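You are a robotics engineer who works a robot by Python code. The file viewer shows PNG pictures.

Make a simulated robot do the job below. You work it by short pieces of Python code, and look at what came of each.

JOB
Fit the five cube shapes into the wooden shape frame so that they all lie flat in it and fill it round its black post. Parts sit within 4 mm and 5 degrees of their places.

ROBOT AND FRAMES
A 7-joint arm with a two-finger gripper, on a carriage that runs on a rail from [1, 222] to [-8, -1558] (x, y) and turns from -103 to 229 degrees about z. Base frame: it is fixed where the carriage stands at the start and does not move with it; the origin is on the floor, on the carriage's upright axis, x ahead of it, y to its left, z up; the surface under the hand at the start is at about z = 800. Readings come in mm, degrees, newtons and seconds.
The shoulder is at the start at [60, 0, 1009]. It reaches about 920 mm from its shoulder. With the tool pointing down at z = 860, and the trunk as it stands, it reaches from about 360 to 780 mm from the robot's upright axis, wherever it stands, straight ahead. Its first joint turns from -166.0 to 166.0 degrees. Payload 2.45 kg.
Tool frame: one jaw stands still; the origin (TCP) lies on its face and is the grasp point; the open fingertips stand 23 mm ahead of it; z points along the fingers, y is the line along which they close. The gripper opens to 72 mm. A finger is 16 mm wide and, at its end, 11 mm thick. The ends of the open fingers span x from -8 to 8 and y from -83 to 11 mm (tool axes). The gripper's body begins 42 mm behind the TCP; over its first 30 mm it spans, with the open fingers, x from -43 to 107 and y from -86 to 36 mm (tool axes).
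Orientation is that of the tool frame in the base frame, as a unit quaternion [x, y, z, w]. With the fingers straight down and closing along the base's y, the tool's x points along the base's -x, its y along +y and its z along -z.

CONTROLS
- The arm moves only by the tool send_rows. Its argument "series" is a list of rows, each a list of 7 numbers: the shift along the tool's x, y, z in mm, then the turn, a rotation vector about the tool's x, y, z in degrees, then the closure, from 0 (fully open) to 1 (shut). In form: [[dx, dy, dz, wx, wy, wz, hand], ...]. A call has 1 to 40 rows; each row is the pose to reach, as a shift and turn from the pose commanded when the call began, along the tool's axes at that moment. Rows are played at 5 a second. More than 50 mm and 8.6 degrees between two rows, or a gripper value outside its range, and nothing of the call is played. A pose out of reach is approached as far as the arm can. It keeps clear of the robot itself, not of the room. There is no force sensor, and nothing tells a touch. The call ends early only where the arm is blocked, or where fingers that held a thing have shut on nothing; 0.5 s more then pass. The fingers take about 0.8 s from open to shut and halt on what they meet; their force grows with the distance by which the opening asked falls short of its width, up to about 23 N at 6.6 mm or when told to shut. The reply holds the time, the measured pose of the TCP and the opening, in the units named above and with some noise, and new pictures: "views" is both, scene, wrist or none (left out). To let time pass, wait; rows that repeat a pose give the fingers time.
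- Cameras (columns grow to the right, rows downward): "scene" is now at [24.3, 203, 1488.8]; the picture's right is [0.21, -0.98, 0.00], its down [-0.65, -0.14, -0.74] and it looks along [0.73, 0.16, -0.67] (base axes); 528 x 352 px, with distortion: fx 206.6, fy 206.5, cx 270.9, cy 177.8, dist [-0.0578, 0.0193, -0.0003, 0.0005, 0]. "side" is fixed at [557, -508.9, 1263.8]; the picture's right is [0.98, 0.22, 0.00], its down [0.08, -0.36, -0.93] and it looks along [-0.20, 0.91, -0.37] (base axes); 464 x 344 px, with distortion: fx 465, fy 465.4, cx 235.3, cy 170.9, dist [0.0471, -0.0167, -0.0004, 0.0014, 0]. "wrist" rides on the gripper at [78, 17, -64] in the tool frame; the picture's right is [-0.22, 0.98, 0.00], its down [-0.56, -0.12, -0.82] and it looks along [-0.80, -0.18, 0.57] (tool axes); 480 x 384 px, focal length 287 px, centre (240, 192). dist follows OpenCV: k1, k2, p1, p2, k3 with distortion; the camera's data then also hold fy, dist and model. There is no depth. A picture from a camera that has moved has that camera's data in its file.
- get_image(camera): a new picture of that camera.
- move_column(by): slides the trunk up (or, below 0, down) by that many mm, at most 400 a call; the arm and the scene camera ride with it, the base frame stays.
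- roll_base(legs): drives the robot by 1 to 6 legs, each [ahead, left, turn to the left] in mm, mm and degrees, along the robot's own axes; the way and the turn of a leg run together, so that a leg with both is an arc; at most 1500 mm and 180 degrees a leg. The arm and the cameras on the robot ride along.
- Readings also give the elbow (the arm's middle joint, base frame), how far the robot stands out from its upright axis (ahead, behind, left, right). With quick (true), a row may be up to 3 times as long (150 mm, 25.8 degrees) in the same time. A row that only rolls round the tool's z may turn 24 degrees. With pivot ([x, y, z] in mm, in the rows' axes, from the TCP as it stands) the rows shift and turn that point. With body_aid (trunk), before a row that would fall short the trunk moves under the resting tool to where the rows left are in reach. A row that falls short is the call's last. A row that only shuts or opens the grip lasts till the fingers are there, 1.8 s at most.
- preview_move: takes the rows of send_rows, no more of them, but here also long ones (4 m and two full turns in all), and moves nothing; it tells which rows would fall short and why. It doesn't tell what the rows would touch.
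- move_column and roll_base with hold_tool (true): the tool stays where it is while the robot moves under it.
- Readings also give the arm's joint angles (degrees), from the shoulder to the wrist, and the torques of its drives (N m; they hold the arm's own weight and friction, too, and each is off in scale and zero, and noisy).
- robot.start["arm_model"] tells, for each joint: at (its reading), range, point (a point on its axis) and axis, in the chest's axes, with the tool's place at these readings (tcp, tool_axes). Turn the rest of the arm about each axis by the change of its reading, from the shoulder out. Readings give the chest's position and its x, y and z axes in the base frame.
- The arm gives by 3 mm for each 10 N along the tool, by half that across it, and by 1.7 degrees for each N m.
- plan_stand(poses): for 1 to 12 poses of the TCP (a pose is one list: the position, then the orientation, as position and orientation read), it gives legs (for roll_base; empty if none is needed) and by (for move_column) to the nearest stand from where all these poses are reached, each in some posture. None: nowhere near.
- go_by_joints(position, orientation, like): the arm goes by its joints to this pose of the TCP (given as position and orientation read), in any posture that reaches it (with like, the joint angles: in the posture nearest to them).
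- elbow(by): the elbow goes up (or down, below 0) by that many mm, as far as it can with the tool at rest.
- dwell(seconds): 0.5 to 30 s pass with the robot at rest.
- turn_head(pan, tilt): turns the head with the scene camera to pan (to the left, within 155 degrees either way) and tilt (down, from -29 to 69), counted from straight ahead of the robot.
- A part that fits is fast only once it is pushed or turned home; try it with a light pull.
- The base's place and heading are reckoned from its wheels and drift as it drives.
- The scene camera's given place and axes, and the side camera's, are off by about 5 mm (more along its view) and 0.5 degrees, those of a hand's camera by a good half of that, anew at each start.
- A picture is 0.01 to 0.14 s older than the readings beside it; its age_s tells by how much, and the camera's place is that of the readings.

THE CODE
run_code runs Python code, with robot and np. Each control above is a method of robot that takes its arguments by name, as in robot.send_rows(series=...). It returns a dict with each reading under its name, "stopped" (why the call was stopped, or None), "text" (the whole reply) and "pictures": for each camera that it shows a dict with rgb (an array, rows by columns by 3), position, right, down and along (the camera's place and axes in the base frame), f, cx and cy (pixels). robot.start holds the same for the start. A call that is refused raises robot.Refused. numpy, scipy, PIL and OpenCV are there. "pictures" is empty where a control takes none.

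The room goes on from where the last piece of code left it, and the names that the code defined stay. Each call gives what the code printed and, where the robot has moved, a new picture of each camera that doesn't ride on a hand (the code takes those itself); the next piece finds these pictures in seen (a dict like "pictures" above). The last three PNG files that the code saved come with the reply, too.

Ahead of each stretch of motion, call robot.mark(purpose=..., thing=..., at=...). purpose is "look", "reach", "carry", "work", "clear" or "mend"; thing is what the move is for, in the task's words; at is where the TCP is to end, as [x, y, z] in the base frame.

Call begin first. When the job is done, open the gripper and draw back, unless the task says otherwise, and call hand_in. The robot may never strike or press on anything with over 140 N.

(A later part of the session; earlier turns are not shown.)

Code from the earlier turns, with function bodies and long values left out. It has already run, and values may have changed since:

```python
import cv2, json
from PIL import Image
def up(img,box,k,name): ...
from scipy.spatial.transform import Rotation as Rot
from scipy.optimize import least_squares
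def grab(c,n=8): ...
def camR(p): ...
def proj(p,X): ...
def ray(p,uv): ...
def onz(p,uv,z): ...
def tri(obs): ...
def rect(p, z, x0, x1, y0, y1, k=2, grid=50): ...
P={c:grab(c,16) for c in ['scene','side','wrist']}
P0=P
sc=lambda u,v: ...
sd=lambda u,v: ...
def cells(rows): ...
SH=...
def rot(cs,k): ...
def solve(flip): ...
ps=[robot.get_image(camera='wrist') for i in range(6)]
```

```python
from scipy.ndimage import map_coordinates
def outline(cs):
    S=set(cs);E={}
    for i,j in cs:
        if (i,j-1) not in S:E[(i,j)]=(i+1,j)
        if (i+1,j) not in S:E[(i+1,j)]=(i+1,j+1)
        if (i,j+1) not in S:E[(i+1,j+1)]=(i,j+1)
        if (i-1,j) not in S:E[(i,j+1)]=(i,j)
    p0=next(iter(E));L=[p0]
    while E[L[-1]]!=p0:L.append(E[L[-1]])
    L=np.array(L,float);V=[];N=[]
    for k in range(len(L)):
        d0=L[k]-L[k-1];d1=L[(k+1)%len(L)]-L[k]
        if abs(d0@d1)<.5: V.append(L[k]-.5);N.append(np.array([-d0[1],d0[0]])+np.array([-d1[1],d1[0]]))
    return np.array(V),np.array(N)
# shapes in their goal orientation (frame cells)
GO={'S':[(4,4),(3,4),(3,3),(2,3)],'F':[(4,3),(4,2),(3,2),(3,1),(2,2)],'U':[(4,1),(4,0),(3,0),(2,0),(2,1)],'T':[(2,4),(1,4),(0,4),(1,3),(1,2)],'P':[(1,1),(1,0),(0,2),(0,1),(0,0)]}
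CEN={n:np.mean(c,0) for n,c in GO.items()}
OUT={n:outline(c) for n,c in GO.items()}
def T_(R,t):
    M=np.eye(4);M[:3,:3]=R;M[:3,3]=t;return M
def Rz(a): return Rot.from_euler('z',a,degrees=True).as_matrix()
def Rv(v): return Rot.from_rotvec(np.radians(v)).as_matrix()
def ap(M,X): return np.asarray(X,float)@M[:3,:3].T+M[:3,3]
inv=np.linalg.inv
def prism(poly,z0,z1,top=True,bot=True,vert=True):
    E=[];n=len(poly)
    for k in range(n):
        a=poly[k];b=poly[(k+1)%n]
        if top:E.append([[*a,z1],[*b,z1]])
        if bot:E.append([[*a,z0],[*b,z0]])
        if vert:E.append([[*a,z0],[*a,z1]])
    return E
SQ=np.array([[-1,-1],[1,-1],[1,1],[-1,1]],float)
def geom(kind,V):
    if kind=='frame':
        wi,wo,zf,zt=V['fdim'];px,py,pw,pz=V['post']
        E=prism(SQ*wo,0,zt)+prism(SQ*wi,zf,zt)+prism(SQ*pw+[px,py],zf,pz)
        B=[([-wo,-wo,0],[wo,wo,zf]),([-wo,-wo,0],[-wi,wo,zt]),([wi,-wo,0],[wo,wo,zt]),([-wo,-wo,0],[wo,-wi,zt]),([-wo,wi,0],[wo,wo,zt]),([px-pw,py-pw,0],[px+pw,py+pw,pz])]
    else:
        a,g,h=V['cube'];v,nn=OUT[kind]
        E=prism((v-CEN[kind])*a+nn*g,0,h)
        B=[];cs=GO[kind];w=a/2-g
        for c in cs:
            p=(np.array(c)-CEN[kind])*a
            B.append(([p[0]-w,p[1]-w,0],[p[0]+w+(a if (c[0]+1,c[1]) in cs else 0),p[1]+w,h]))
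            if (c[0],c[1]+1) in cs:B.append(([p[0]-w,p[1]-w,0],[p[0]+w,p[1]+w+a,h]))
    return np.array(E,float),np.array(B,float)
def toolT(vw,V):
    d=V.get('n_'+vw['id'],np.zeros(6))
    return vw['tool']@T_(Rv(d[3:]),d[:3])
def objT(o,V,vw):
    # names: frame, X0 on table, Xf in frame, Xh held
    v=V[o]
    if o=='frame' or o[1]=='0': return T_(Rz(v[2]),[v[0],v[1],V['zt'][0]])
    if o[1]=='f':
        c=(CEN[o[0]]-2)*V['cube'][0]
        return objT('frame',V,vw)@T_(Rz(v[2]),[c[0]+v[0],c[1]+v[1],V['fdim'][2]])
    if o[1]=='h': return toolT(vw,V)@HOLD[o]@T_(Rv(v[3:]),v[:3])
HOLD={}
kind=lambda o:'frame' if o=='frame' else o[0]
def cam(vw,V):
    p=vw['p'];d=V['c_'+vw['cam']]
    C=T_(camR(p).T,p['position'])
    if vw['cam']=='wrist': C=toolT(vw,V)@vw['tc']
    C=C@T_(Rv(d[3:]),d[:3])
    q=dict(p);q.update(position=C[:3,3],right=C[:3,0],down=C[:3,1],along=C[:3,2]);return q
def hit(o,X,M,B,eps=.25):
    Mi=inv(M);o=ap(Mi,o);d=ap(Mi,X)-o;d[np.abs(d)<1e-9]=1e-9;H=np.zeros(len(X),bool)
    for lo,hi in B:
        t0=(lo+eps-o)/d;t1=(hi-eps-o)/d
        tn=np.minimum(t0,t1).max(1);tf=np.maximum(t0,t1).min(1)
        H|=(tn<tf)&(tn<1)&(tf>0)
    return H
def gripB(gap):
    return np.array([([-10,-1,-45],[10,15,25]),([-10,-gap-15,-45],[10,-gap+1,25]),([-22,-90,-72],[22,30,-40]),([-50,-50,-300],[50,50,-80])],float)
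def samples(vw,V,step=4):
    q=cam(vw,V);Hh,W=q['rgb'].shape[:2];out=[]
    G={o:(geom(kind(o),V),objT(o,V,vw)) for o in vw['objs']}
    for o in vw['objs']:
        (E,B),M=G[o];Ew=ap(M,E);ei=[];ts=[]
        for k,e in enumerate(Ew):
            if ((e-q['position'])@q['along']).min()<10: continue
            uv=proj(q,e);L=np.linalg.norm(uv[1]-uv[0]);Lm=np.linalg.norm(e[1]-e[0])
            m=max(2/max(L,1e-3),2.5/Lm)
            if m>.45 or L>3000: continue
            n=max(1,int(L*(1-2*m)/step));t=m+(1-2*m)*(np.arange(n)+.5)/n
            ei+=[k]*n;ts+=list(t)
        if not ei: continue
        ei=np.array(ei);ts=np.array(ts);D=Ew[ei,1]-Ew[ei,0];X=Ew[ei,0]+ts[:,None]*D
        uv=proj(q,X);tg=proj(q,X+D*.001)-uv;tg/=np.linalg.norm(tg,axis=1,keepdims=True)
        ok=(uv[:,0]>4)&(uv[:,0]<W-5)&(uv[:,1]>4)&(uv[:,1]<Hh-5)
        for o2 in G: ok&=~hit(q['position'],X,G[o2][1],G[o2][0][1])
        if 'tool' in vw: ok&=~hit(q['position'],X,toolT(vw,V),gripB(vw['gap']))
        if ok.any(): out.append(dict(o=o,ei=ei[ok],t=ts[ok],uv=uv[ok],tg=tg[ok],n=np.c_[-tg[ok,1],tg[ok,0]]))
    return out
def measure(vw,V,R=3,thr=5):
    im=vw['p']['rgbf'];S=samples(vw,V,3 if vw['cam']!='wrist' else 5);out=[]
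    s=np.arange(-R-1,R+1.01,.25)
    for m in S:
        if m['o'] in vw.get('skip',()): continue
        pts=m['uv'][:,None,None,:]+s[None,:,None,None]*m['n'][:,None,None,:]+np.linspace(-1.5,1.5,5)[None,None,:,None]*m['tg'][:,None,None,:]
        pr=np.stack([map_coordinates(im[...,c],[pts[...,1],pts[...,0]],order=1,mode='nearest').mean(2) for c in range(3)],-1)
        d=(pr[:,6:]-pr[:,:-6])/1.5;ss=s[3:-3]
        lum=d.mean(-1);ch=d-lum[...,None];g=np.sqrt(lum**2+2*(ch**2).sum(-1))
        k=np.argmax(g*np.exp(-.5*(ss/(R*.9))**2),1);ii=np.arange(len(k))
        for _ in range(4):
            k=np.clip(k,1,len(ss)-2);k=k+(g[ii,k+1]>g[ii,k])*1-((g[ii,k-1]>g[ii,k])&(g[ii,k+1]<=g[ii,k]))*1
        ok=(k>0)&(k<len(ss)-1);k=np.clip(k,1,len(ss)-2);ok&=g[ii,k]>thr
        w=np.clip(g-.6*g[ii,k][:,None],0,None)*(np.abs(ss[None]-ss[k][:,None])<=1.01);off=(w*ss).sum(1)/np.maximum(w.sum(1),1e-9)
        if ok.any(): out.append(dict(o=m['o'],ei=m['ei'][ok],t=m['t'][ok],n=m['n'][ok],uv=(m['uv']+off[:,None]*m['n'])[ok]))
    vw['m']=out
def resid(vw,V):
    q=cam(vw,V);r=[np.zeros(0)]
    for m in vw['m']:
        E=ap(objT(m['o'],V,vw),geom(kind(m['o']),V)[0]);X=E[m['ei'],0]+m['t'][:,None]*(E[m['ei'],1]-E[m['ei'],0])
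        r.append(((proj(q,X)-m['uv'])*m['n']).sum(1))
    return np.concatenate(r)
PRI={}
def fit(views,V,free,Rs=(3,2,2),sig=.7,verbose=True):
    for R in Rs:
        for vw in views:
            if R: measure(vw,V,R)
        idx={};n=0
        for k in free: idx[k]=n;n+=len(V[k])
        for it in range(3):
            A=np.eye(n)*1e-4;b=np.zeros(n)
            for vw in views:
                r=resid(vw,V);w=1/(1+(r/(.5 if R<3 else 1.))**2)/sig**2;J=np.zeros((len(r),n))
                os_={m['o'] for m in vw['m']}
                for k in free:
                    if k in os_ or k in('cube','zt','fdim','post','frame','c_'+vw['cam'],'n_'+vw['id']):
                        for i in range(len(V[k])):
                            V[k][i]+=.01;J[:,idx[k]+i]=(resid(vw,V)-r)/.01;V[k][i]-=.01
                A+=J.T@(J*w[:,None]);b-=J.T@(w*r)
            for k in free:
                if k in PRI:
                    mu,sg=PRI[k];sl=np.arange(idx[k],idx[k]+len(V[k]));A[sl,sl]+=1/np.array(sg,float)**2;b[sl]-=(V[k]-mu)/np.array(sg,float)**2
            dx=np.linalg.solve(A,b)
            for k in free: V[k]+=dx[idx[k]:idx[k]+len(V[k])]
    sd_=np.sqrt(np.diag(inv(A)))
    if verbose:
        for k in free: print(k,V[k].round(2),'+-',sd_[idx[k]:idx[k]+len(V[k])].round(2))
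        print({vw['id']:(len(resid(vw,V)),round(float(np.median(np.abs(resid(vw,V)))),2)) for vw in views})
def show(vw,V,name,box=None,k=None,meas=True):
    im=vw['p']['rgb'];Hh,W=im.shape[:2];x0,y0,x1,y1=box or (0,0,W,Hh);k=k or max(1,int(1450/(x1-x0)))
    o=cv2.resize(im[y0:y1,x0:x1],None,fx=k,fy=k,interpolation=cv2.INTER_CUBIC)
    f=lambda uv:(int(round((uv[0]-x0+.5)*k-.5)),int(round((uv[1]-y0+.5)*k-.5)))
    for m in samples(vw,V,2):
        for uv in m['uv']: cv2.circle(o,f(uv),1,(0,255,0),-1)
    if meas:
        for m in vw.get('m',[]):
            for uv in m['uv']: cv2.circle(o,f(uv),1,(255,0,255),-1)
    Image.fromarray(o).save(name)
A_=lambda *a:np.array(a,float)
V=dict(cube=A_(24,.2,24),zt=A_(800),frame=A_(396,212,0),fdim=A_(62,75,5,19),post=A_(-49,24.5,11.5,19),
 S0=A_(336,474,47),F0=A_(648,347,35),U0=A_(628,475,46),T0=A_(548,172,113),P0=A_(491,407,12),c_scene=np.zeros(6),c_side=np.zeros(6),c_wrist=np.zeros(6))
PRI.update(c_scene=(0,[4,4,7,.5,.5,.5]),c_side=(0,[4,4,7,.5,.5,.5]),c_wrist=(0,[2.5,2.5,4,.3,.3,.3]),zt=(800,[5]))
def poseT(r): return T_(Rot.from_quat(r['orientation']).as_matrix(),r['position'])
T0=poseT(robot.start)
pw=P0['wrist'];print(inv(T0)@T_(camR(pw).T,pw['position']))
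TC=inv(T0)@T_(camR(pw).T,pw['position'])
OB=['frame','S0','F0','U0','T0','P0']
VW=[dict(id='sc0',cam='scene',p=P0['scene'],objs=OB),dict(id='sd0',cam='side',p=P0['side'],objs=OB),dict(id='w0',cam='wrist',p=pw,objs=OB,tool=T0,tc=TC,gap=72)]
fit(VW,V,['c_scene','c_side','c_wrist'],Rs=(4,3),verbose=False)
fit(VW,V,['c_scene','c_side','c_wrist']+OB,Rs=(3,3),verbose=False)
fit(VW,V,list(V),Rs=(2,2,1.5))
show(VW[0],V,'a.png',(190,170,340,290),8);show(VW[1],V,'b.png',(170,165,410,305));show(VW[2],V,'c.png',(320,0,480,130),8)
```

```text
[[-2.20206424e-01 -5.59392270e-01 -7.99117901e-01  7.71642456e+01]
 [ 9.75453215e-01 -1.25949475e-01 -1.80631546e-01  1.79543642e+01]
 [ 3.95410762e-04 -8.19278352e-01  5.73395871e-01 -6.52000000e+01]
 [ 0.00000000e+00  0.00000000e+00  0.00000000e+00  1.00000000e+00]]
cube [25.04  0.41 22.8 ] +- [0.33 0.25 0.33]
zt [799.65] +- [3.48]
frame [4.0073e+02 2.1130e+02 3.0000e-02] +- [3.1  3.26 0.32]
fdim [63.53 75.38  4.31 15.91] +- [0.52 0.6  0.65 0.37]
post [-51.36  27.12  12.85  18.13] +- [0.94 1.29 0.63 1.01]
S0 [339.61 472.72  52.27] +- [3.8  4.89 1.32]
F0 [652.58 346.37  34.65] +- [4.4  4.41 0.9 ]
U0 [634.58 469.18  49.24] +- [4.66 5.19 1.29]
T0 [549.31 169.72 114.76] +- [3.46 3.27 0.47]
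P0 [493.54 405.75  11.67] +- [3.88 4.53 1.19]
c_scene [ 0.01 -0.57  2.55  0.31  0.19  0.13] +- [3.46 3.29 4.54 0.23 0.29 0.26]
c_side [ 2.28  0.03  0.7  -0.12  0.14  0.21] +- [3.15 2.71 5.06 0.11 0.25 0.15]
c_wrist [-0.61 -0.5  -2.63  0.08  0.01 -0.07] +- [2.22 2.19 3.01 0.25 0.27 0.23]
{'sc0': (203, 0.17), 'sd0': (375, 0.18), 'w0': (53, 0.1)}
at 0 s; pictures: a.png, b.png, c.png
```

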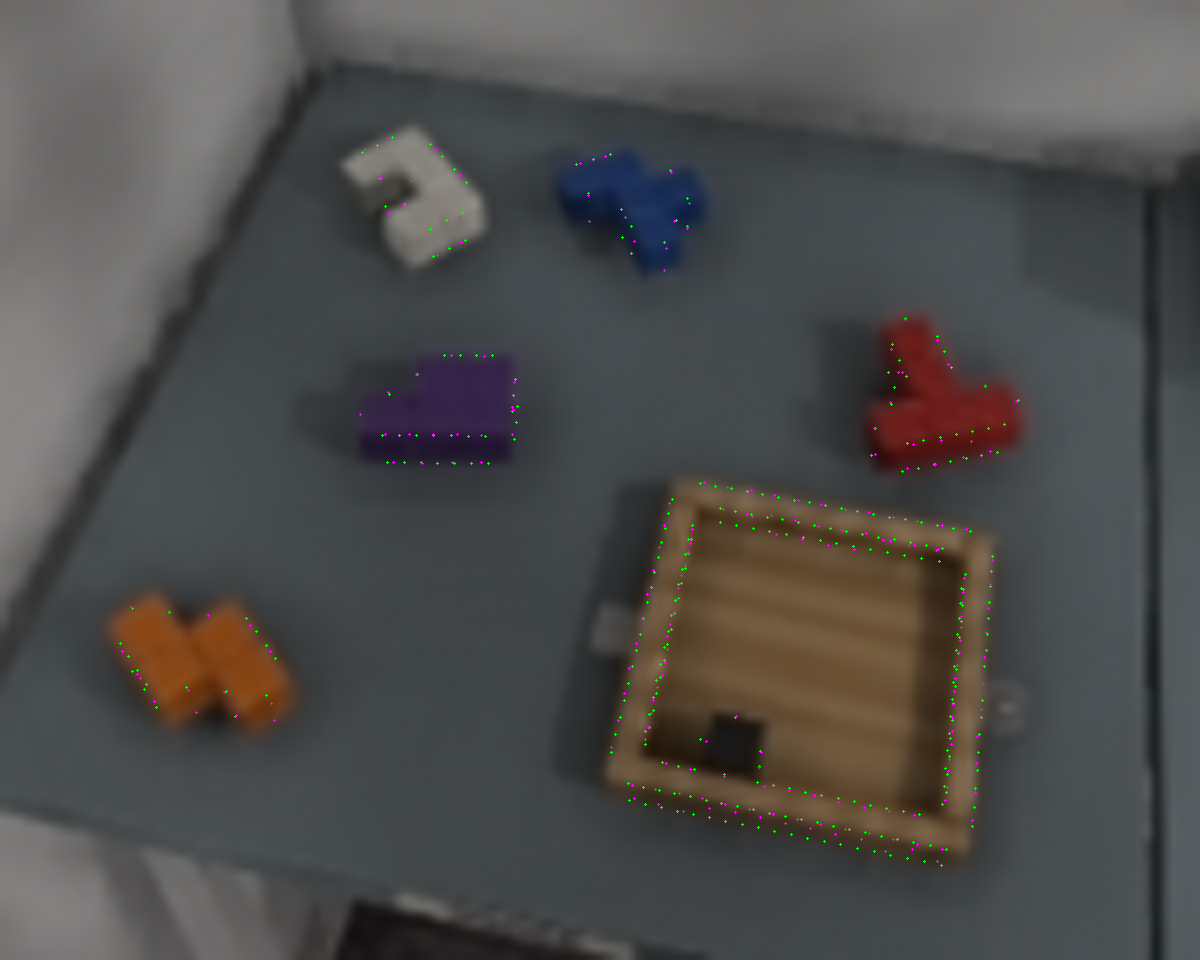

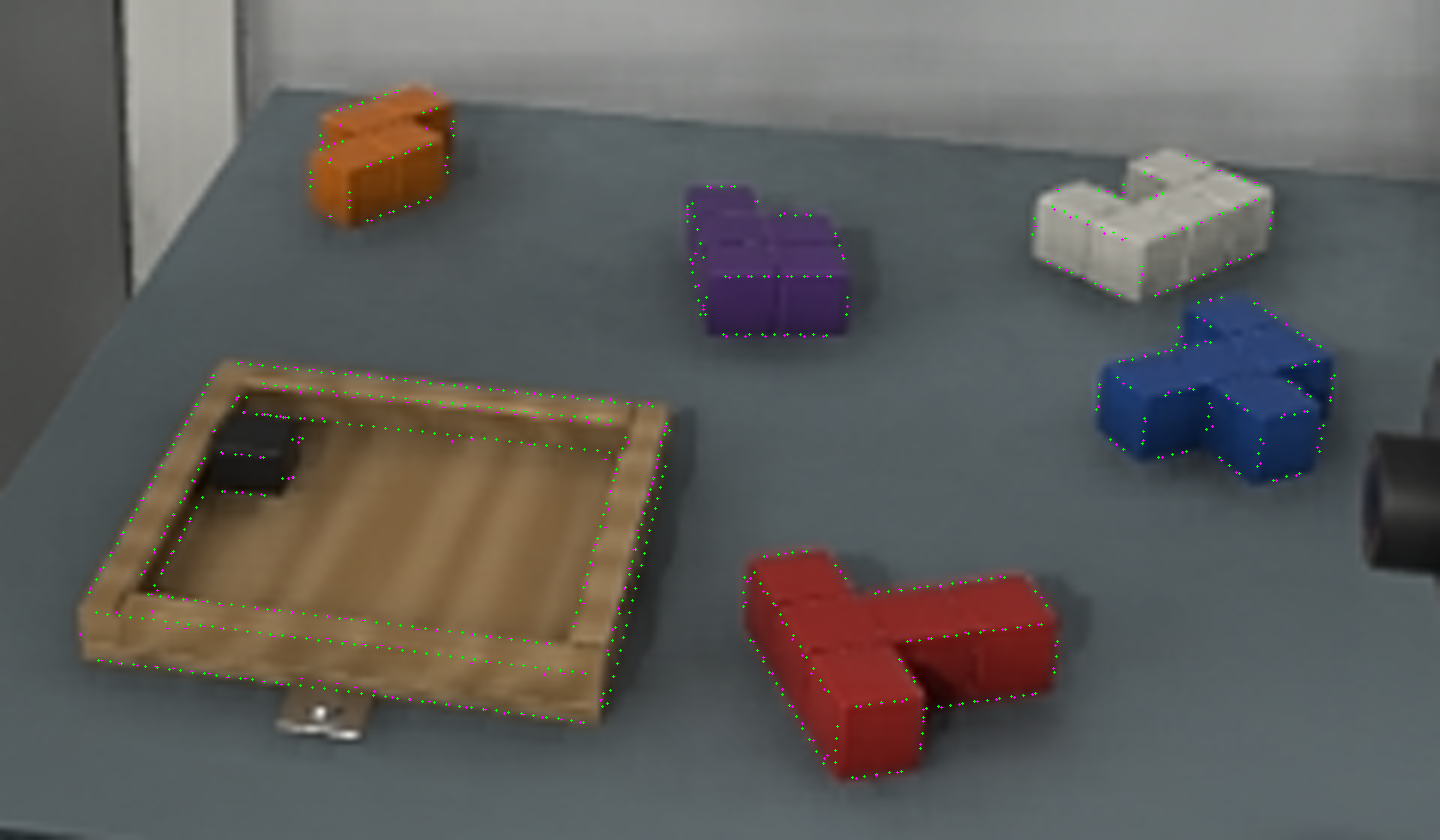

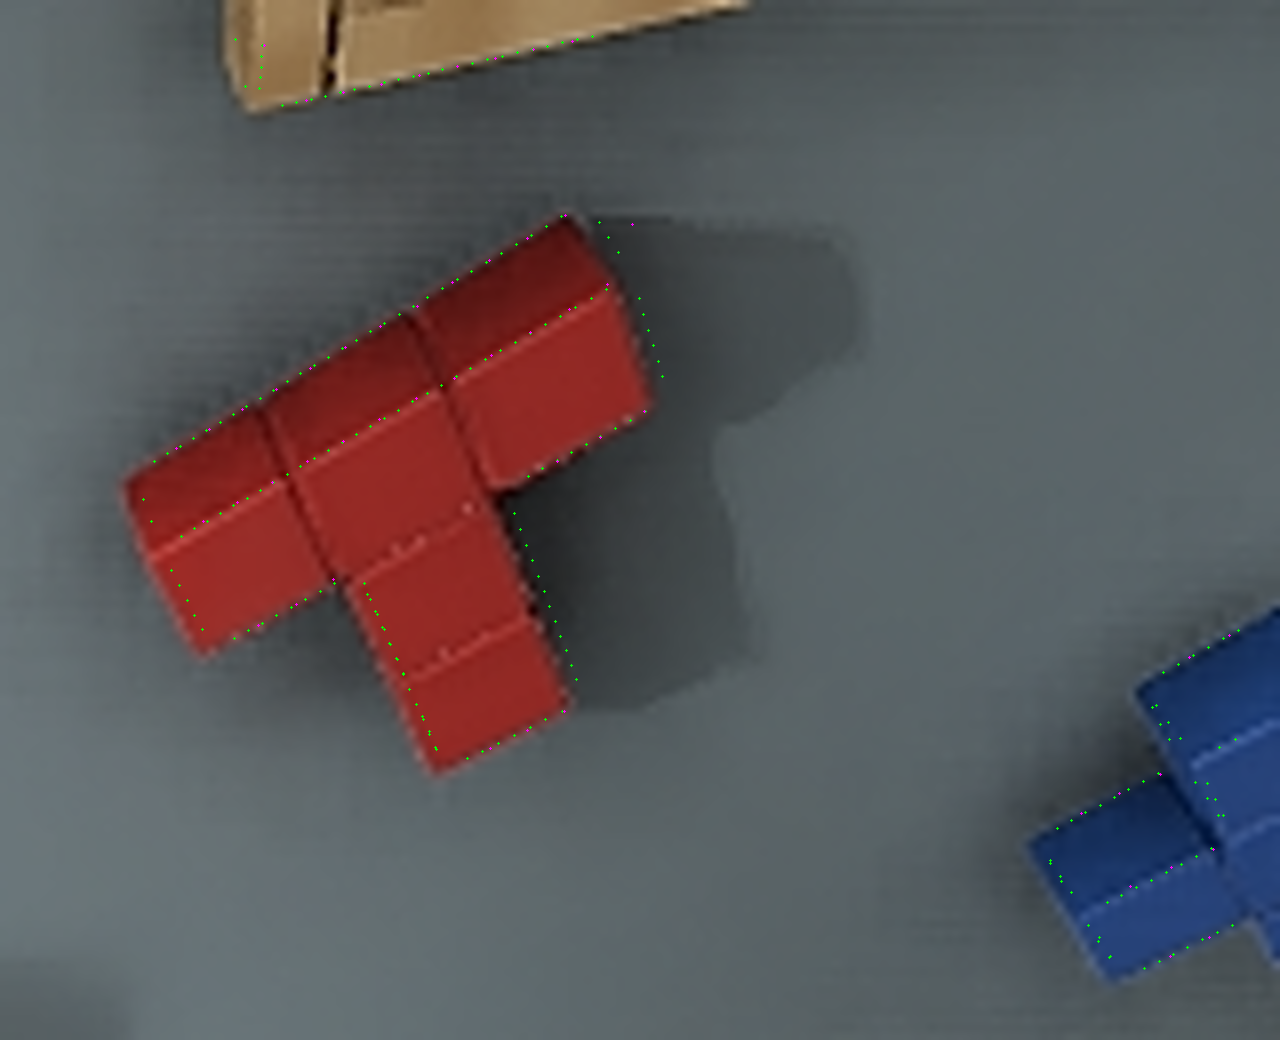

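```python
np.set_printoptions(suppress=True,linewidth=170)
fit(VW[2:],V,['c_wrist'],Rs=(5,4,3),verbose=False)
fit(VW,V,list(V),Rs=(2,2,1.5))
RD=np.diag([-1.,1,-1])
def pose(x,y,z,psi): return T_(Rz(psi)@RD,[x,y,z])
def yaw(M): return np.degrees(np.arctan2(-M[0,1],M[1,1]))
def pl(M): return list(map(float,M[:3,3]))+list(map(float,Rot.from_matrix(M[:3,:3]).as_quat()))
GR={'U':(3,.5,0,1),'F':(4.5,3,-90,1),'P':(1,1.5,0,2),'S':(2.5,4,90,2),'T':(0,4.5,0,1)}
def graspL(n,depth=9,gap=0):
    i,j,psi,w=GR[n];a,g,h=V['cube'];p=(A_(i,j)-CEN[n])*a
    return pose(p[0],p[1],h-depth+23,psi)@T_(np.eye(3),[0,gap-g,0])
poses=[]
for n in 'UFPST':
    V2=dict(V);V2[n+'f']=np.zeros(3)
    a=objT(n+'0',V,None)@graspL(n);b=objT(n+'f',V2,None)@graspL(n)
    print(n,a[:3,3].round(),round(yaw(a)),b[:3,3].round(),round(yaw(b)));poses+=[pl(a),pl(b)]
print(robot.plan_stand(poses=poses)['text'])
CMD=pose(375.5,24.7,1115.3,0)
def rel(M,h,base=None):
    D=inv(CMD if base is None else base)@M
    return [*map(float,D[:3,3]),*map(float,np.degrees(Rot.from_matrix(D[:3,:3]).as_rotvec())),float(h)]
up_=lambda M,dz:T_(np.eye(3),[0,0,dz])@M
a=objT('U0',V,None)@graspL('U')
print(robot.preview_move(series=[rel(up_(a,80),.4),rel(a,.4)])['text'])
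up(P0['scene']['rgb'],(130,140,290,352),5,'a.png')
up(P0['side']['rgb'],(160,100,464,260),5,'b.png')
```

```text
cube [24.92  0.38 22.83] +- [0.29 0.21 0.32]
zt [800.76] +- [3.38]
frame [400.36 209.31  -0.11] +- [3.04 3.15 0.29]
fdim [63.44 75.28  4.21 15.76] +- [0.52 0.6  0.64 0.37]
post [-51.33  27.04  12.8   18.02] +- [0.94 1.3  0.64 1.02]
S0 [339.49 470.29  52.18] +- [3.64 4.76 1.32]
F0 [652.06 343.42  34.53] +- [4.27 4.23 0.73]
U0 [634.16 465.99  49.16] +- [4.49 5.02 1.28]
T0 [549.25 167.22 114.86] +- [3.41 3.08 0.39]
P0 [493.26 403.04  11.74] +- [3.75 4.39 1.19]
c_scene [ 0.15 -0.38  2.32  0.32  0.34  0.14] +- [3.41 3.27 4.44 0.23 0.28 0.24]
c_side [ 2.23 -0.21 -1.03 -0.12  0.11  0.29] +- [3.05 2.67 5.04 0.11 0.23 0.13]
c_wrist [-0.37 -0.84 -2.06  0.1   0.04 -0.09] +- [2.22 2.15 2.91 0.25 0.24 0.21]
{'sc0': (202, 0.16), 'sd0': (376, 0.18), 'w0': (81, 0.09)}
U [633. 467. 838.] 49 [425. 172. 842.] 0
F [664. 382. 838.] -55 [462. 234. 842.] -90
P [504. 423. 838.] 12 [375. 197. 842.] 0
S [322. 468. 838.] 142 [413. 259. 842.] 90
T [535. 133. 838.] 115 [351. 271. 842.] 0
legs: [[1.1, 219.3, 0.0]]
by: 0.0
would fall short: row 1, 2 (row 1: the arm is stretched; short by 13.0 mm and 1.0 degrees; no clear posture reaches the last pose from here; it does with the tool turned by [23.0, -20.0, 0.0] degrees about the base axes; with body_aid the robot looks for a place from which the rows are in reach)
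at 0 s; pictures: scene, side, a.png, b.png
```

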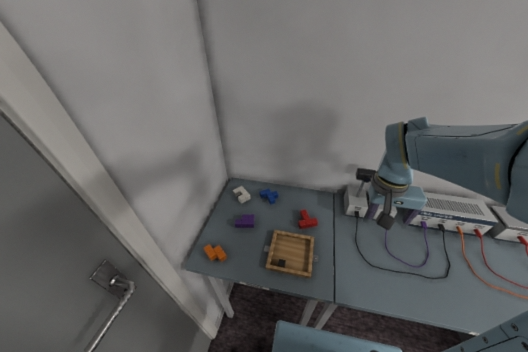

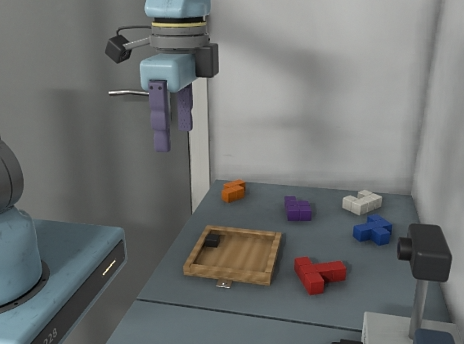

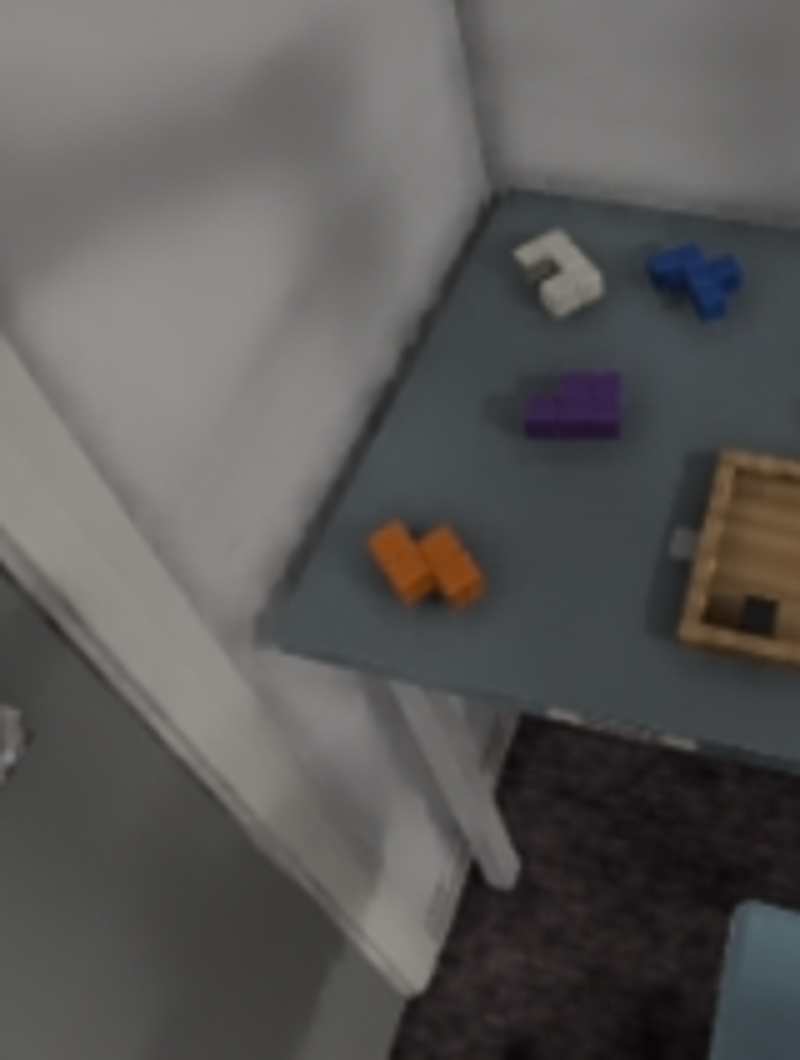

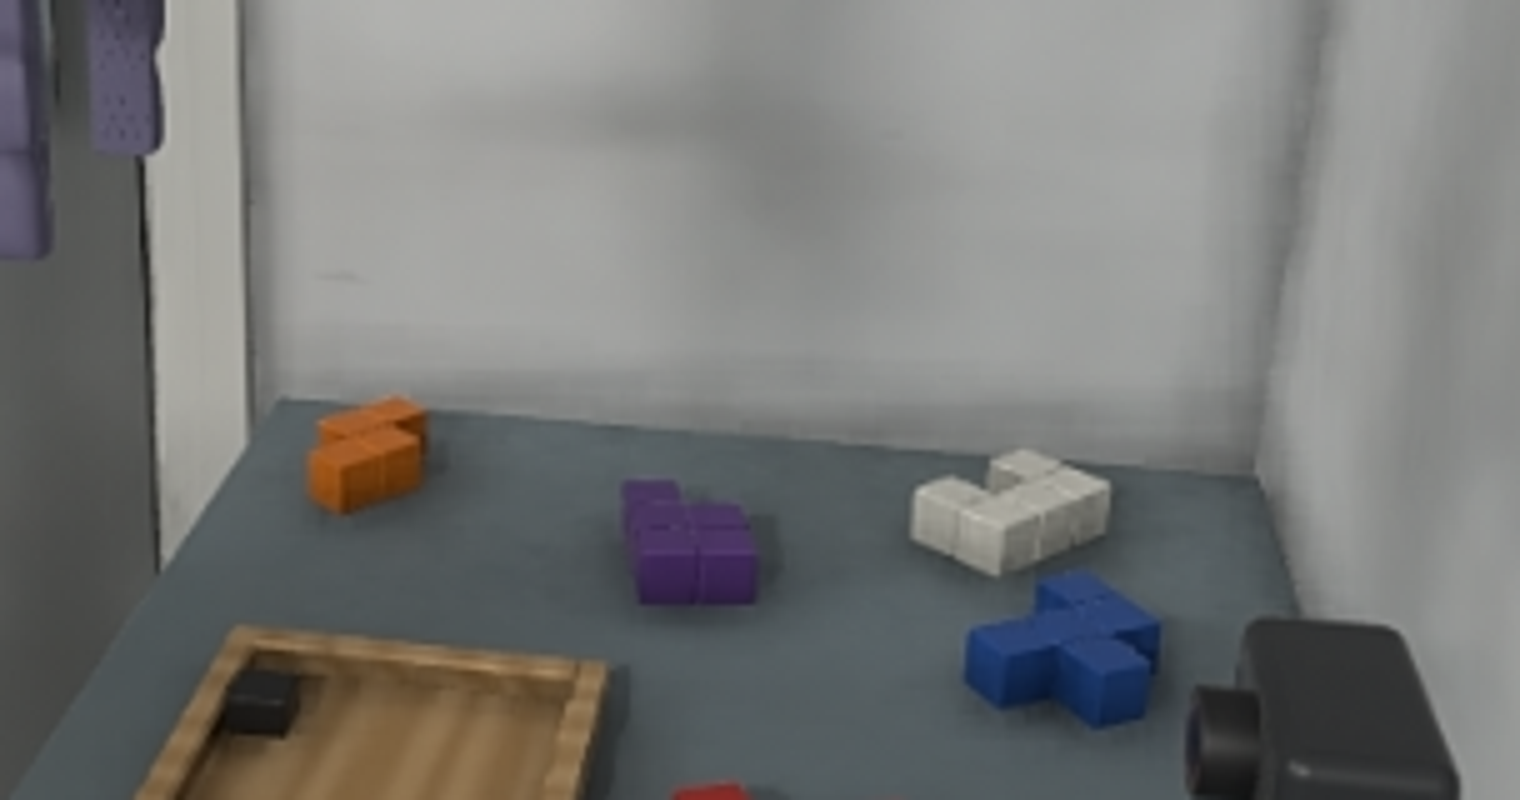

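```python
shf=T_(np.eye(3),[0,-100,0])
for n in 'UFPST':
    V2=dict(V);V2[n+'f']=np.zeros(3)
    a=shf@objT(n+'0',V,None)@graspL(n);b=shf@objT(n+'f',V2,None)@graspL(n)
    r=robot.preview_move(series=[rel(m,.4) for m in [up_(a,90),a,up_(a,60),up_(b,60),b,up_(b,80)]])
    print(n,r['text'])
print({k:v for k,v in r.items()})
```

```text
U every row is in reach
F every row is in reach
P every row is in reach
S every row is in reach
T every row is in reach
{'stopped': None, 'text': 'every row is in reach', 'every row is in reach': '', 'pictures': {}}
at 0 s; pictures: scene, side
```

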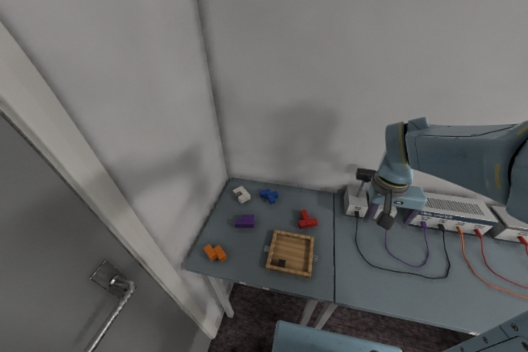

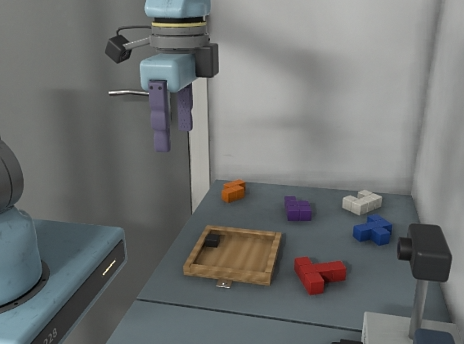

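```python
robot.mark(purpose='reach',thing='white U cube shape',at=[633,467,838])
r=robot.roll_base(legs=[[0.5,100,0]]);print(r['text'])
LAST=r
p=grab('wrist',8);print(inv(poseT(r))@T_(camR(p).T,p['position']))
print(TC)
P1={'wrist':p,'scene':grab('scene',12)}
print(P1['scene']['position'],P1['scene']['along'],p['position'],p['right'],p['along'])
up(p['rgb'],(0,0,480,384),2,'c.png')
```

```text
time_s: 1.4
position: [376.2, 122.3, 1115.6]
orientation: [-0.001, 1.0, 0.0, 0.0]
finger_gap: 72.0
joint angles: [12.4, -3.8, 15.9, 121.7, -19.1, 72.9, -17.3]
joint torques: [-0.49, -11.42, 0.08, -8.97, 0.11, -0.06, -0.08]
elbow: [72.7, 106.8, 1418.3]
trunk travel left (down, up): [-492.0, 98.0]
robot x, y, heading: [-1.4, 96.6, 0.0]
stands out: [431.0, 228.0, 335.0, 1866.0]
chest position: [-0.1, 97.0, 1008.5]
chest axes: [[1.0, 0.001, -0.0001], [-0.001, 1.0, 0.0002], [0.0001, -0.0002, 1.0]]
head pan, tilt: [12.3, 42.0]
[[ -0.21858943  -0.56033417  -0.79890192  77.76264444]
 [  0.9758168   -0.12592038  -0.17867743  18.75556264]
 [ -0.00047896  -0.81863892   0.57430836 -65.5       ]
 [  0.           0.           0.           1.        ]]
[[ -0.22020642  -0.55939227  -0.7991179   77.16424564]
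 [  0.97545321  -0.12594947  -0.18063155  17.95436425]
 [  0.00039541  -0.81927835   0.57339587 -65.2       ]
 [  0.           0.           0.           1.        ]]
[  25.   300.2 1488.8] [ 0.7257  0.1594 -0.6693] [ 298.4  140.9 1181.1] [0.2166 0.9762 0.0005] [ 0.7992 -0.1771 -0.5743]
at 1 s; pictures: scene, side, c.png
```

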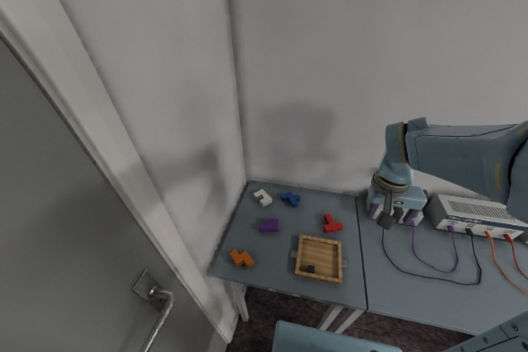

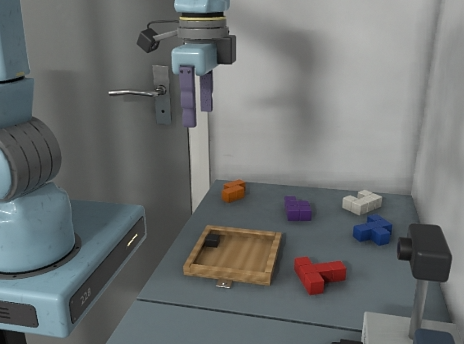

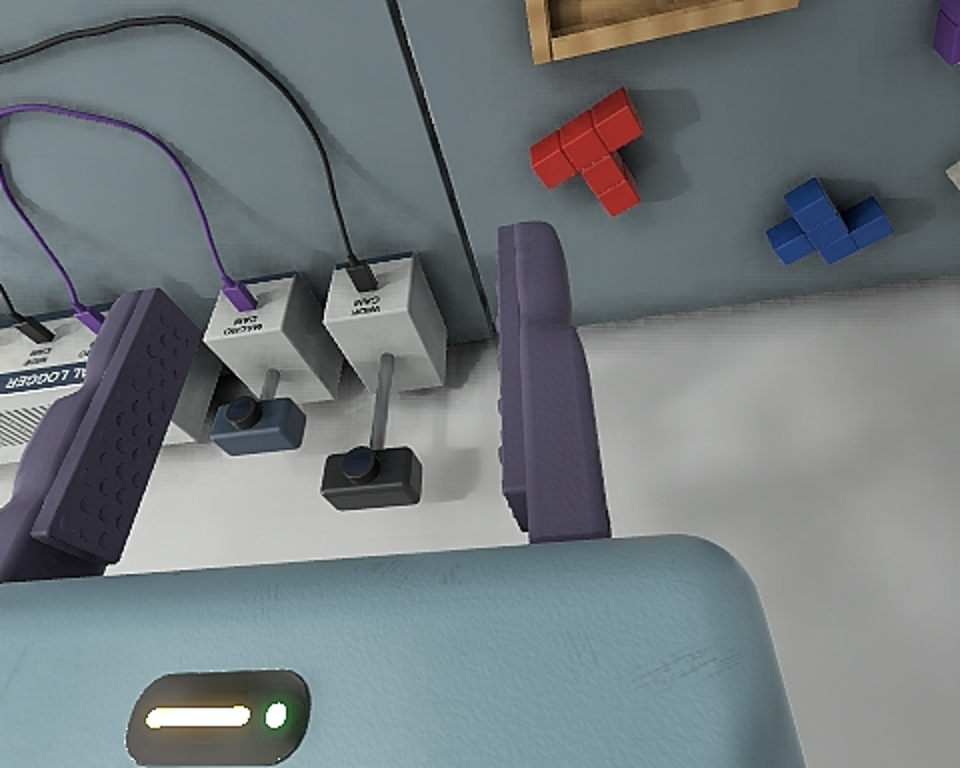

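```python
TCs=[TC,inv(poseT(r))@T_(camR(p).T,p['position'])]
def meanT(L): return T_(Rot.from_matrix([m[:3,:3] for m in L]).mean().as_matrix(),np.mean([m[:3,3] for m in L],0))
TC=meanT(TCs)
def toolcam(d=np.zeros(6)):
    C=TC@T_(Rv(d[3:]),d[:3]);return dict(position=C[:3,3],right=C[:3,0],down=C[:3,1],along=C[:3,2],f=287.,cx=240.,cy=192.)
def crop(img,box,k,pts=(),name=None,grid=10):
    x0,y0,x1,y1=box;o=cv2.resize(img[y0:y1,x0:x1],None,fx=k,fy=k,interpolation=cv2.INTER_CUBIC)
    f=lambda uv:(int(round((uv[0]-x0+.5)*k-.5)),int(round((uv[1]-y0+.5)*k-.5)))
    for uv in pts: cv2.circle(o,f(uv),2,(0,255,0),-1)
    if grid:
        for x in range(-(-x0//grid)*grid,x1,grid):
            cv2.putText(o,str(x),(f((x,0))[0],12),0,.4,(255,255,0))
            for y in range(-(-y0//grid)*grid,y1,grid): cv2.drawMarker(o,f((x,y)),(255,255,0),cv2.MARKER_CROSS,4)
        for y in range(-(-y0//grid)*grid,y1,grid): cv2.putText(o,str(y),(0,f((0,y))[1]),0,.4,(255,255,0))
    if name: Image.fromarray(o).save(name)
    return o
pts=[[x,y,z] for x in(-8,8) for y in (0,-72) for z in np.arange(23,-43,-5)]+[[8,11,23],[8,-83,23]]
uv=proj(toolcam(),pts)
g=(255*(p['rgbf']/255)**.6).astype(np.uint8)
crop(g,(225,100,325,280),7,uv,'a.png');crop(g,(0,130,120,300),7,uv,'b.png')
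```

```text
at 1 s; pictures: a.png, b.png
```

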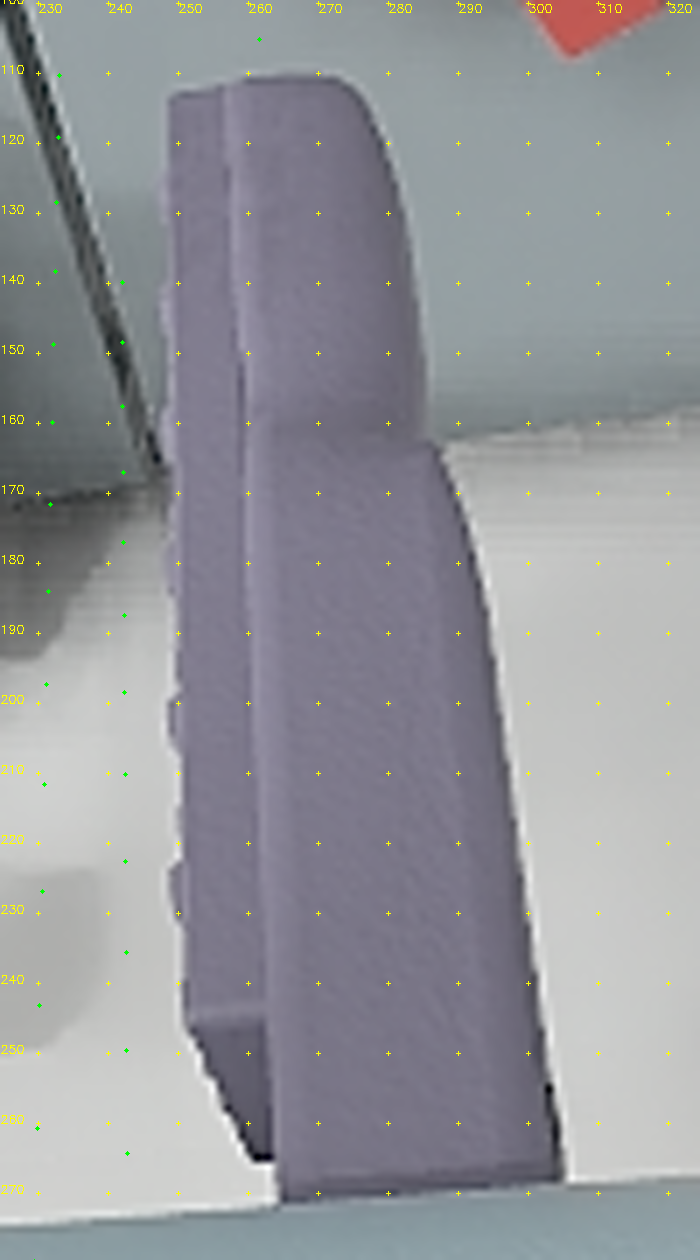

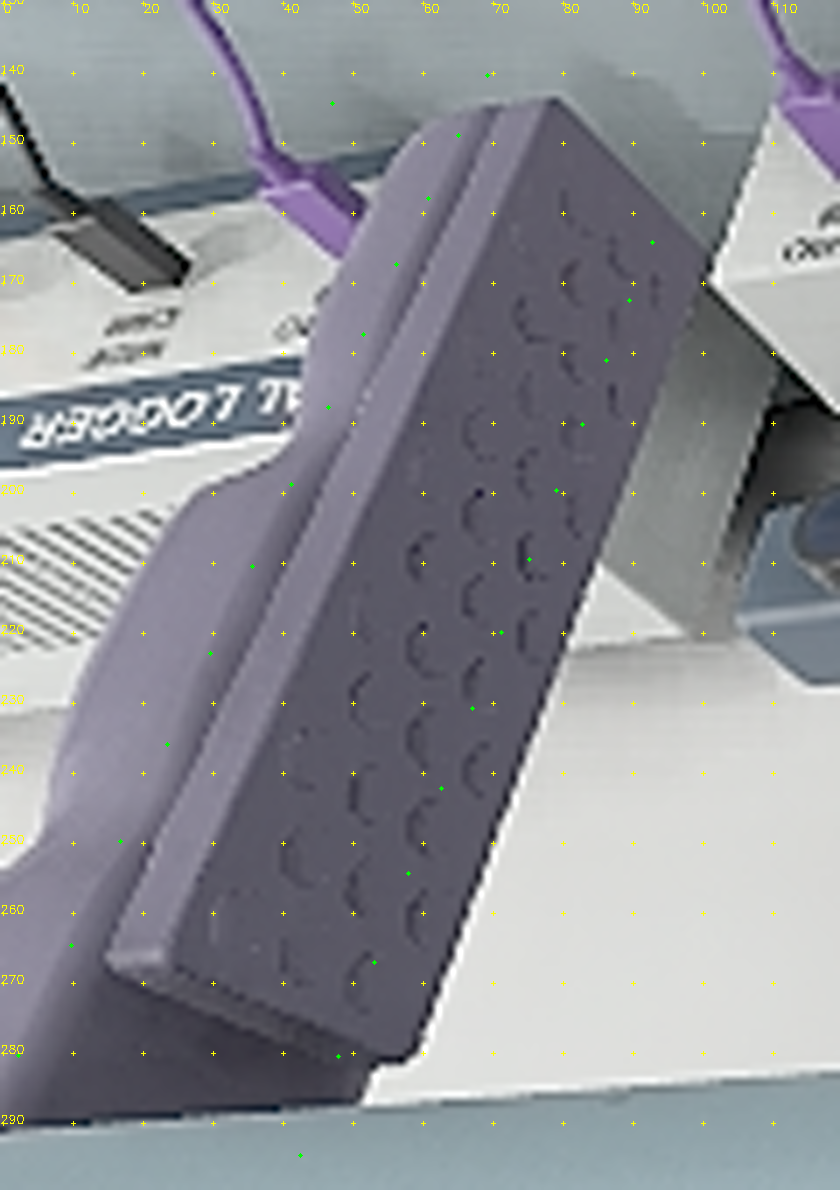

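```python
obsF=A_([248.5,113.3],[250.8,245.5],[260.3,265.7],[78.5,143.2],[101.7,167],[22.5,267.3],[58.5,281])
def fres(x):
    w,zt,zb=x[6:9]
    X=[[w,0,zt],[w,0,zb],[-w,0,zb],[w,-72,zt],[-w,-72,zt],[w,-72,zb],[-w,-72,zb]]
    return np.r_[(proj(toolcam(x[:6]),X)-obsF).ravel()/.5,x[:3]/5,x[3:6]/.35,(zt-22.8)/.4]
so=least_squares(fres,A_(0,0,0,0,0,0,8,23,-28));print(so.x.round(2),so.fun.round(1),np.sqrt(np.diag(inv(so.jac.T@so.jac))).round(2))
print(toolcam(so.x[:6])['position'])
cF=so.x[:6].copy()
V['c_wrist']=cF.copy();PRI['c_wrist']=(cF.copy(),[1,1,1,.3,.3,.2])
VW[2]['tc']=TC
def tool_est(r,p):
    return meanT([poseT(r),T_(camR(p).T,p['position'])@inv(TC)])
def addview(id,r,p,objs,sp=.5,sr=.1):
    vw=dict(id=id,cam='wrist',p=p,objs=list(objs),tool=tool_est(r,p),tc=TC,gap=r['finger_gap'],r={k:v for k,v in r.items() if k!='pictures'},cmd=CMD.copy())
    V['n_'+id]=np.zeros(6);PRI['n_'+id]=(0,[sp]*3+[sr]*3);VW.append(vw);return vw
V['n_w0']=np.zeros(6);PRI['n_w0']=(0,[.7,1.5,.5,.1,.1,.15])
CMD=pose(375.9,122.3,1115.4,.05)
w1=addview('w1',r,p,OB)
VW.append(dict(id='sc1',cam='scene',p=P1['scene'],objs=OB))
Vs={k:v.copy() for k,v in V.items()}
for k in OB: V[k][1]-=3.5
V['c_scene'][0]+=3.5;V['c_side'][2]-=3.2;V['c_side'][1]+=1.2;V['c_side'][0]-=.7
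fit([VW[2],w1],V,['n_w0','n_w1','c_wrist'],Rs=(5,4,3))
fit(VW,V,list(V),Rs=(2,2,1.5))
show(w1,V,'c.png',(240,0,480,150))
```

```text
[ -5.11  -1.47   3.54   0.08  -0.27  -0.1    7.64  22.78 -30.1 ] [-0.4 -0.3  0.  -0.1  0.2  0.7  0.3  0.5 -1.4 -0.7  0.6 -1.8  0.2  1.6 -1.  -0.3  0.7  0.2 -0.8 -0.3 -0.1] [0.39 0.55 0.55 0.2  0.23 0.1  0.11 0.4  0.49]
[ 76.57578097  12.91379858 -62.1141321 ]
n_w0 [ 0.35  0.34 -0.17 -0.05 -0.01  0.03] +- [0.54 0.76 0.47 0.09 0.09 0.1 ]
n_w1 [ 0.24  0.07  0.02  0.   -0.01 -0.04] +- [0.43 0.46 0.46 0.09 0.08 0.08]
c_wrist [-5.07 -1.94  1.77  0.02  0.17  0.  ] +- [0.69 0.81 0.66 0.13 0.1  0.1 ]
{'w0': (84, 0.13), 'w1': (160, 0.27)}
cube [24.73  0.33 22.49] +- [0.19 0.16 0.25]
zt [800.54] +- [2.]
frame [401.26 204.19  -0.27] +- [1.62 1.77 0.19]
fdim [63.03 75.29  4.74 15.39] +- [0.29 0.31 0.55 0.32]
post [-51.16  25.97  12.53  18.31] +- [0.79 0.97 0.54 0.88]
S0 [340.93 464.52  51.74] +- [1.98 2.35 1.16]
F0 [651.78 336.24  33.74] +- [2.38 2.38 0.45]
U0 [634.18 458.37  48.94] +- [2.49 2.68 1.25]
T0 [549.46 161.43 114.74] +- [1.9  1.89 0.3 ]
P0 [493.86 397.1   11.9 ] +- [2.03 2.32 1.05]
c_scene [1.44 0.25 5.21 0.26 0.67 0.16] +- [3.   2.77 2.15 0.2  0.23 0.15]
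c_side [ 2.64  3.37 -2.34 -0.08  0.09  0.44] +- [2.36 2.13 3.32 0.09 0.17 0.1 ]
c_wrist [-5.02 -1.44  3.16  0.11 -0.07 -0.06] +- [0.97 0.96 0.97 0.21 0.21 0.14]
n_w0 [ 0.13  0.29 -0.08 -0.03 -0.01 -0.02] +- [0.57 0.87 0.48 0.09 0.09 0.11]
n_w1 [ 0.    0.01  0.02  0.01  0.01 -0.  ] +- [0.45 0.48 0.47 0.09 0.09 0.09]
{'sc0': (205, 0.15), 'sd0': (370, 0.19), 'w0': (80, 0.06), 'w1': (158, 0.13), 'sc1': (211, 0.18)}
at 1 s; pictures: c.png
```

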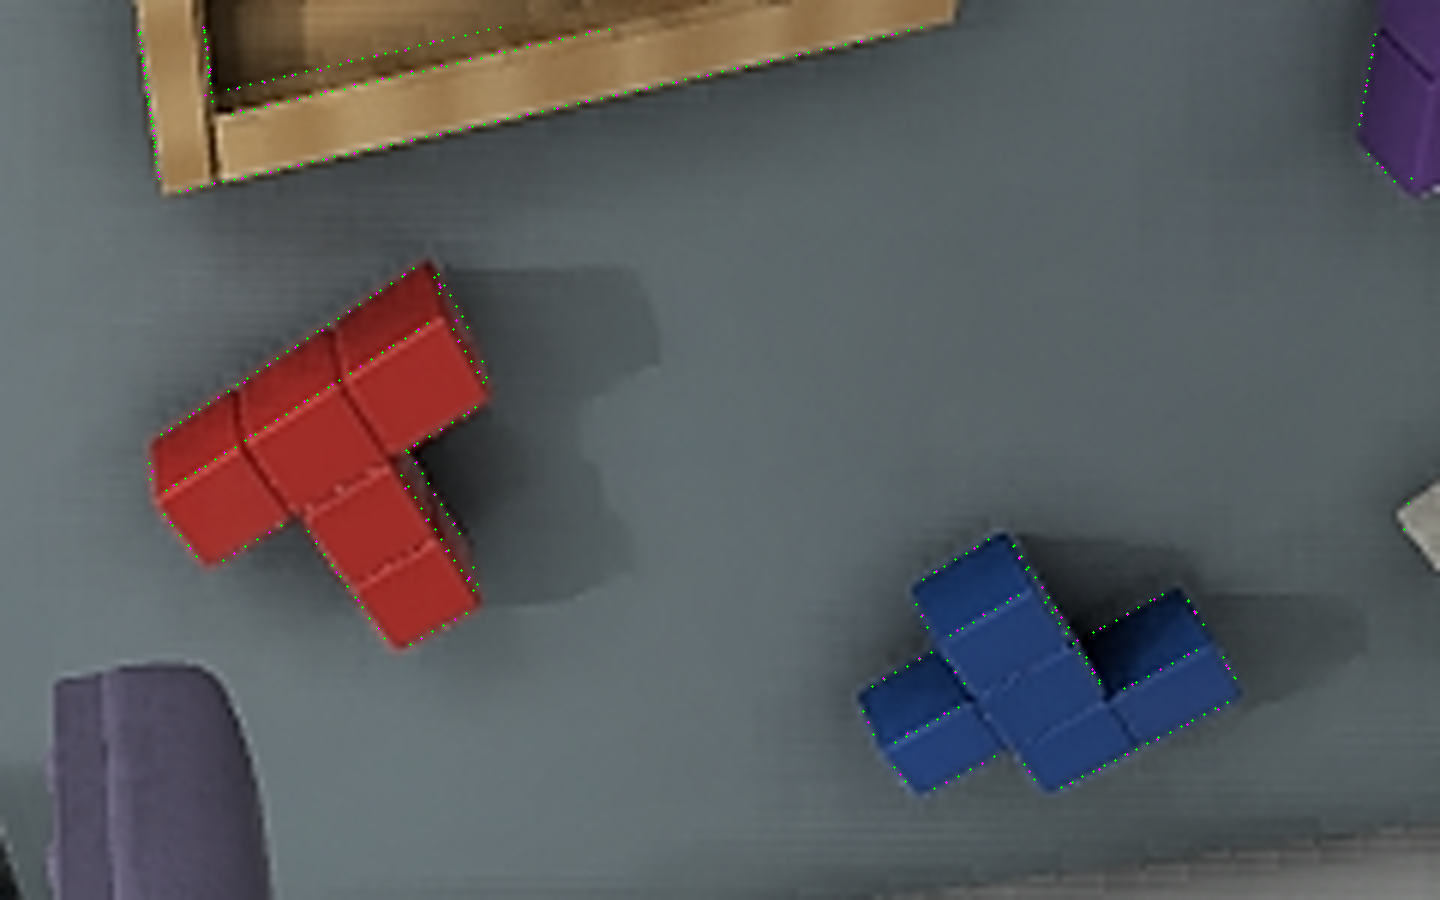

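```python
def v6(M):
    z=-M[:3,2];ax=np.cross([0,0,1],z);s=np.linalg.norm(ax);tv=np.degrees(ax/s*np.arcsin(s)) if s>1e-9 else np.zeros(3)
    return A_(*M[:3,3],yaw(Rv(tv).T@M[:3,:3]),tv[0],tv[1])
def M6(v): return T_(Rv([v[4],v[5],0])@Rz(v[3])@RD,v[:3])
HAND=0.
def path(wps,vmax=42,wmax=8,blend=25,nmin=2):
    W=[v6(CMD)]+[v6(m) for m in wps];pts=[W[0]]
    for k in range(1,len(W)-1):
        a,b,c=W[k-1:k+2];la=np.linalg.norm((b-a)[:3]);lc=np.linalg.norm((c-b)[:3])
        bl=blend[k-1] if isinstance(blend,list) else (blend,blend)
        p0=b+(a-b)*min(bl[0]/max(la,1e-6),.5 if k>1 else 1);p1=b+(c-b)*min(bl[1]/max(lc,1e-6),.5 if k<len(W)-2 else 1)
        pts+=[(1-t)**2*p0+2*t*(1-t)*b+t*t*p1 for t in np.linspace(0,1,15)]
    pts=np.array(pts+[W[-1]]);d=np.diff(pts,axis=0)
    s=np.r_[0,np.cumsum(np.maximum(np.linalg.norm(d[:,:3],axis=1)/vmax,np.linalg.norm(d[:,3:],axis=1)/wmax)+1e-9)]
    n=max(nmin,int(np.ceil(s[-1]+2.5)));t=np.linspace(0,n,n*20+1);v=np.minimum(1,np.minimum(t/2,(n-t)/3));u=np.r_[0,np.cumsum((v[1:]+v[:-1])/2)];u=u[20::20]/u[-1]*s[-1]
    return [M6(A_(*[np.interp(x,s,pts[:,i]) for i in range(6)])) for x in u]
LOG=[]
def play(Ms,hands=None,check=True):
    global CMD,HAND,LAST
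    if hands is None: hands=HAND
    if np.isscalar(hands): hands=[hands]*len(Ms)
    rows=[rel(m,h) for m,h in zip(Ms,hands)]
    if check:
        t=robot.preview_move(series=rows)['text']
        assert 'every row is in reach' in t,t
    r=robot.send_rows(series=rows);CMD=Ms[-1].copy();HAND=hands[-1];LAST=r
    LOG.append((CMD.copy(),{k:v for k,v in r.items() if k!='pictures'}))
    print('t',r['time_s'],'stopped',r['stopped'],'gap',r['finger_gap'],'cmd',v6(CMD).round(2),'err',(v6(poseT(r))-v6(CMD)).round(2));print(' q',r['joint angles'],'tq',r['joint torques'],'elbow',r['elbow'],'chest',r['chest position'])
    if r['stopped']: print(r['text'])
    return r
op=lambda mm:1-mm/72
G=objT('U0',V,None)@graspL('U',gap=3)
robot.mark(purpose='reach',thing='white U cube shape',at=[float(x) for x in G[:3,3].round()])
Ms=path([up_(G,85),up_(G,40)],blend=[(120,45)])
r=play(Ms,list(np.minimum(1,np.arange(1,len(Ms)+1)/5)*op(38)))
p=grab('wrist',8);w2=addview('w2',r,p,OB);print((v6(T_(camR(p).T,p['position'])@inv(TC))-v6(CMD)).round(2))
show(w2,V,'c.png')
```

```text
t 4.9 stopped None gap 37.4 cmd [630.3  461.75 877.03  48.94   0.     0.  ] err [ 0.4   0.25  0.47 -0.02 -0.09  0.21]
 q [-23.0, 62.0, 22.5, 57.3, -43.4, 76.1, -26.3] tq [0.22, -43.11, 2.47, -8.48, 0.16, -0.15, -0.05] elbow [400.8, 258.9, 1166.1] chest [-0.2, 98.5, 1008.1]
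[ 0.7   0.03  0.72  0.15 -0.14  0.17]
at 5 s; pictures: scene, side, c.png
```

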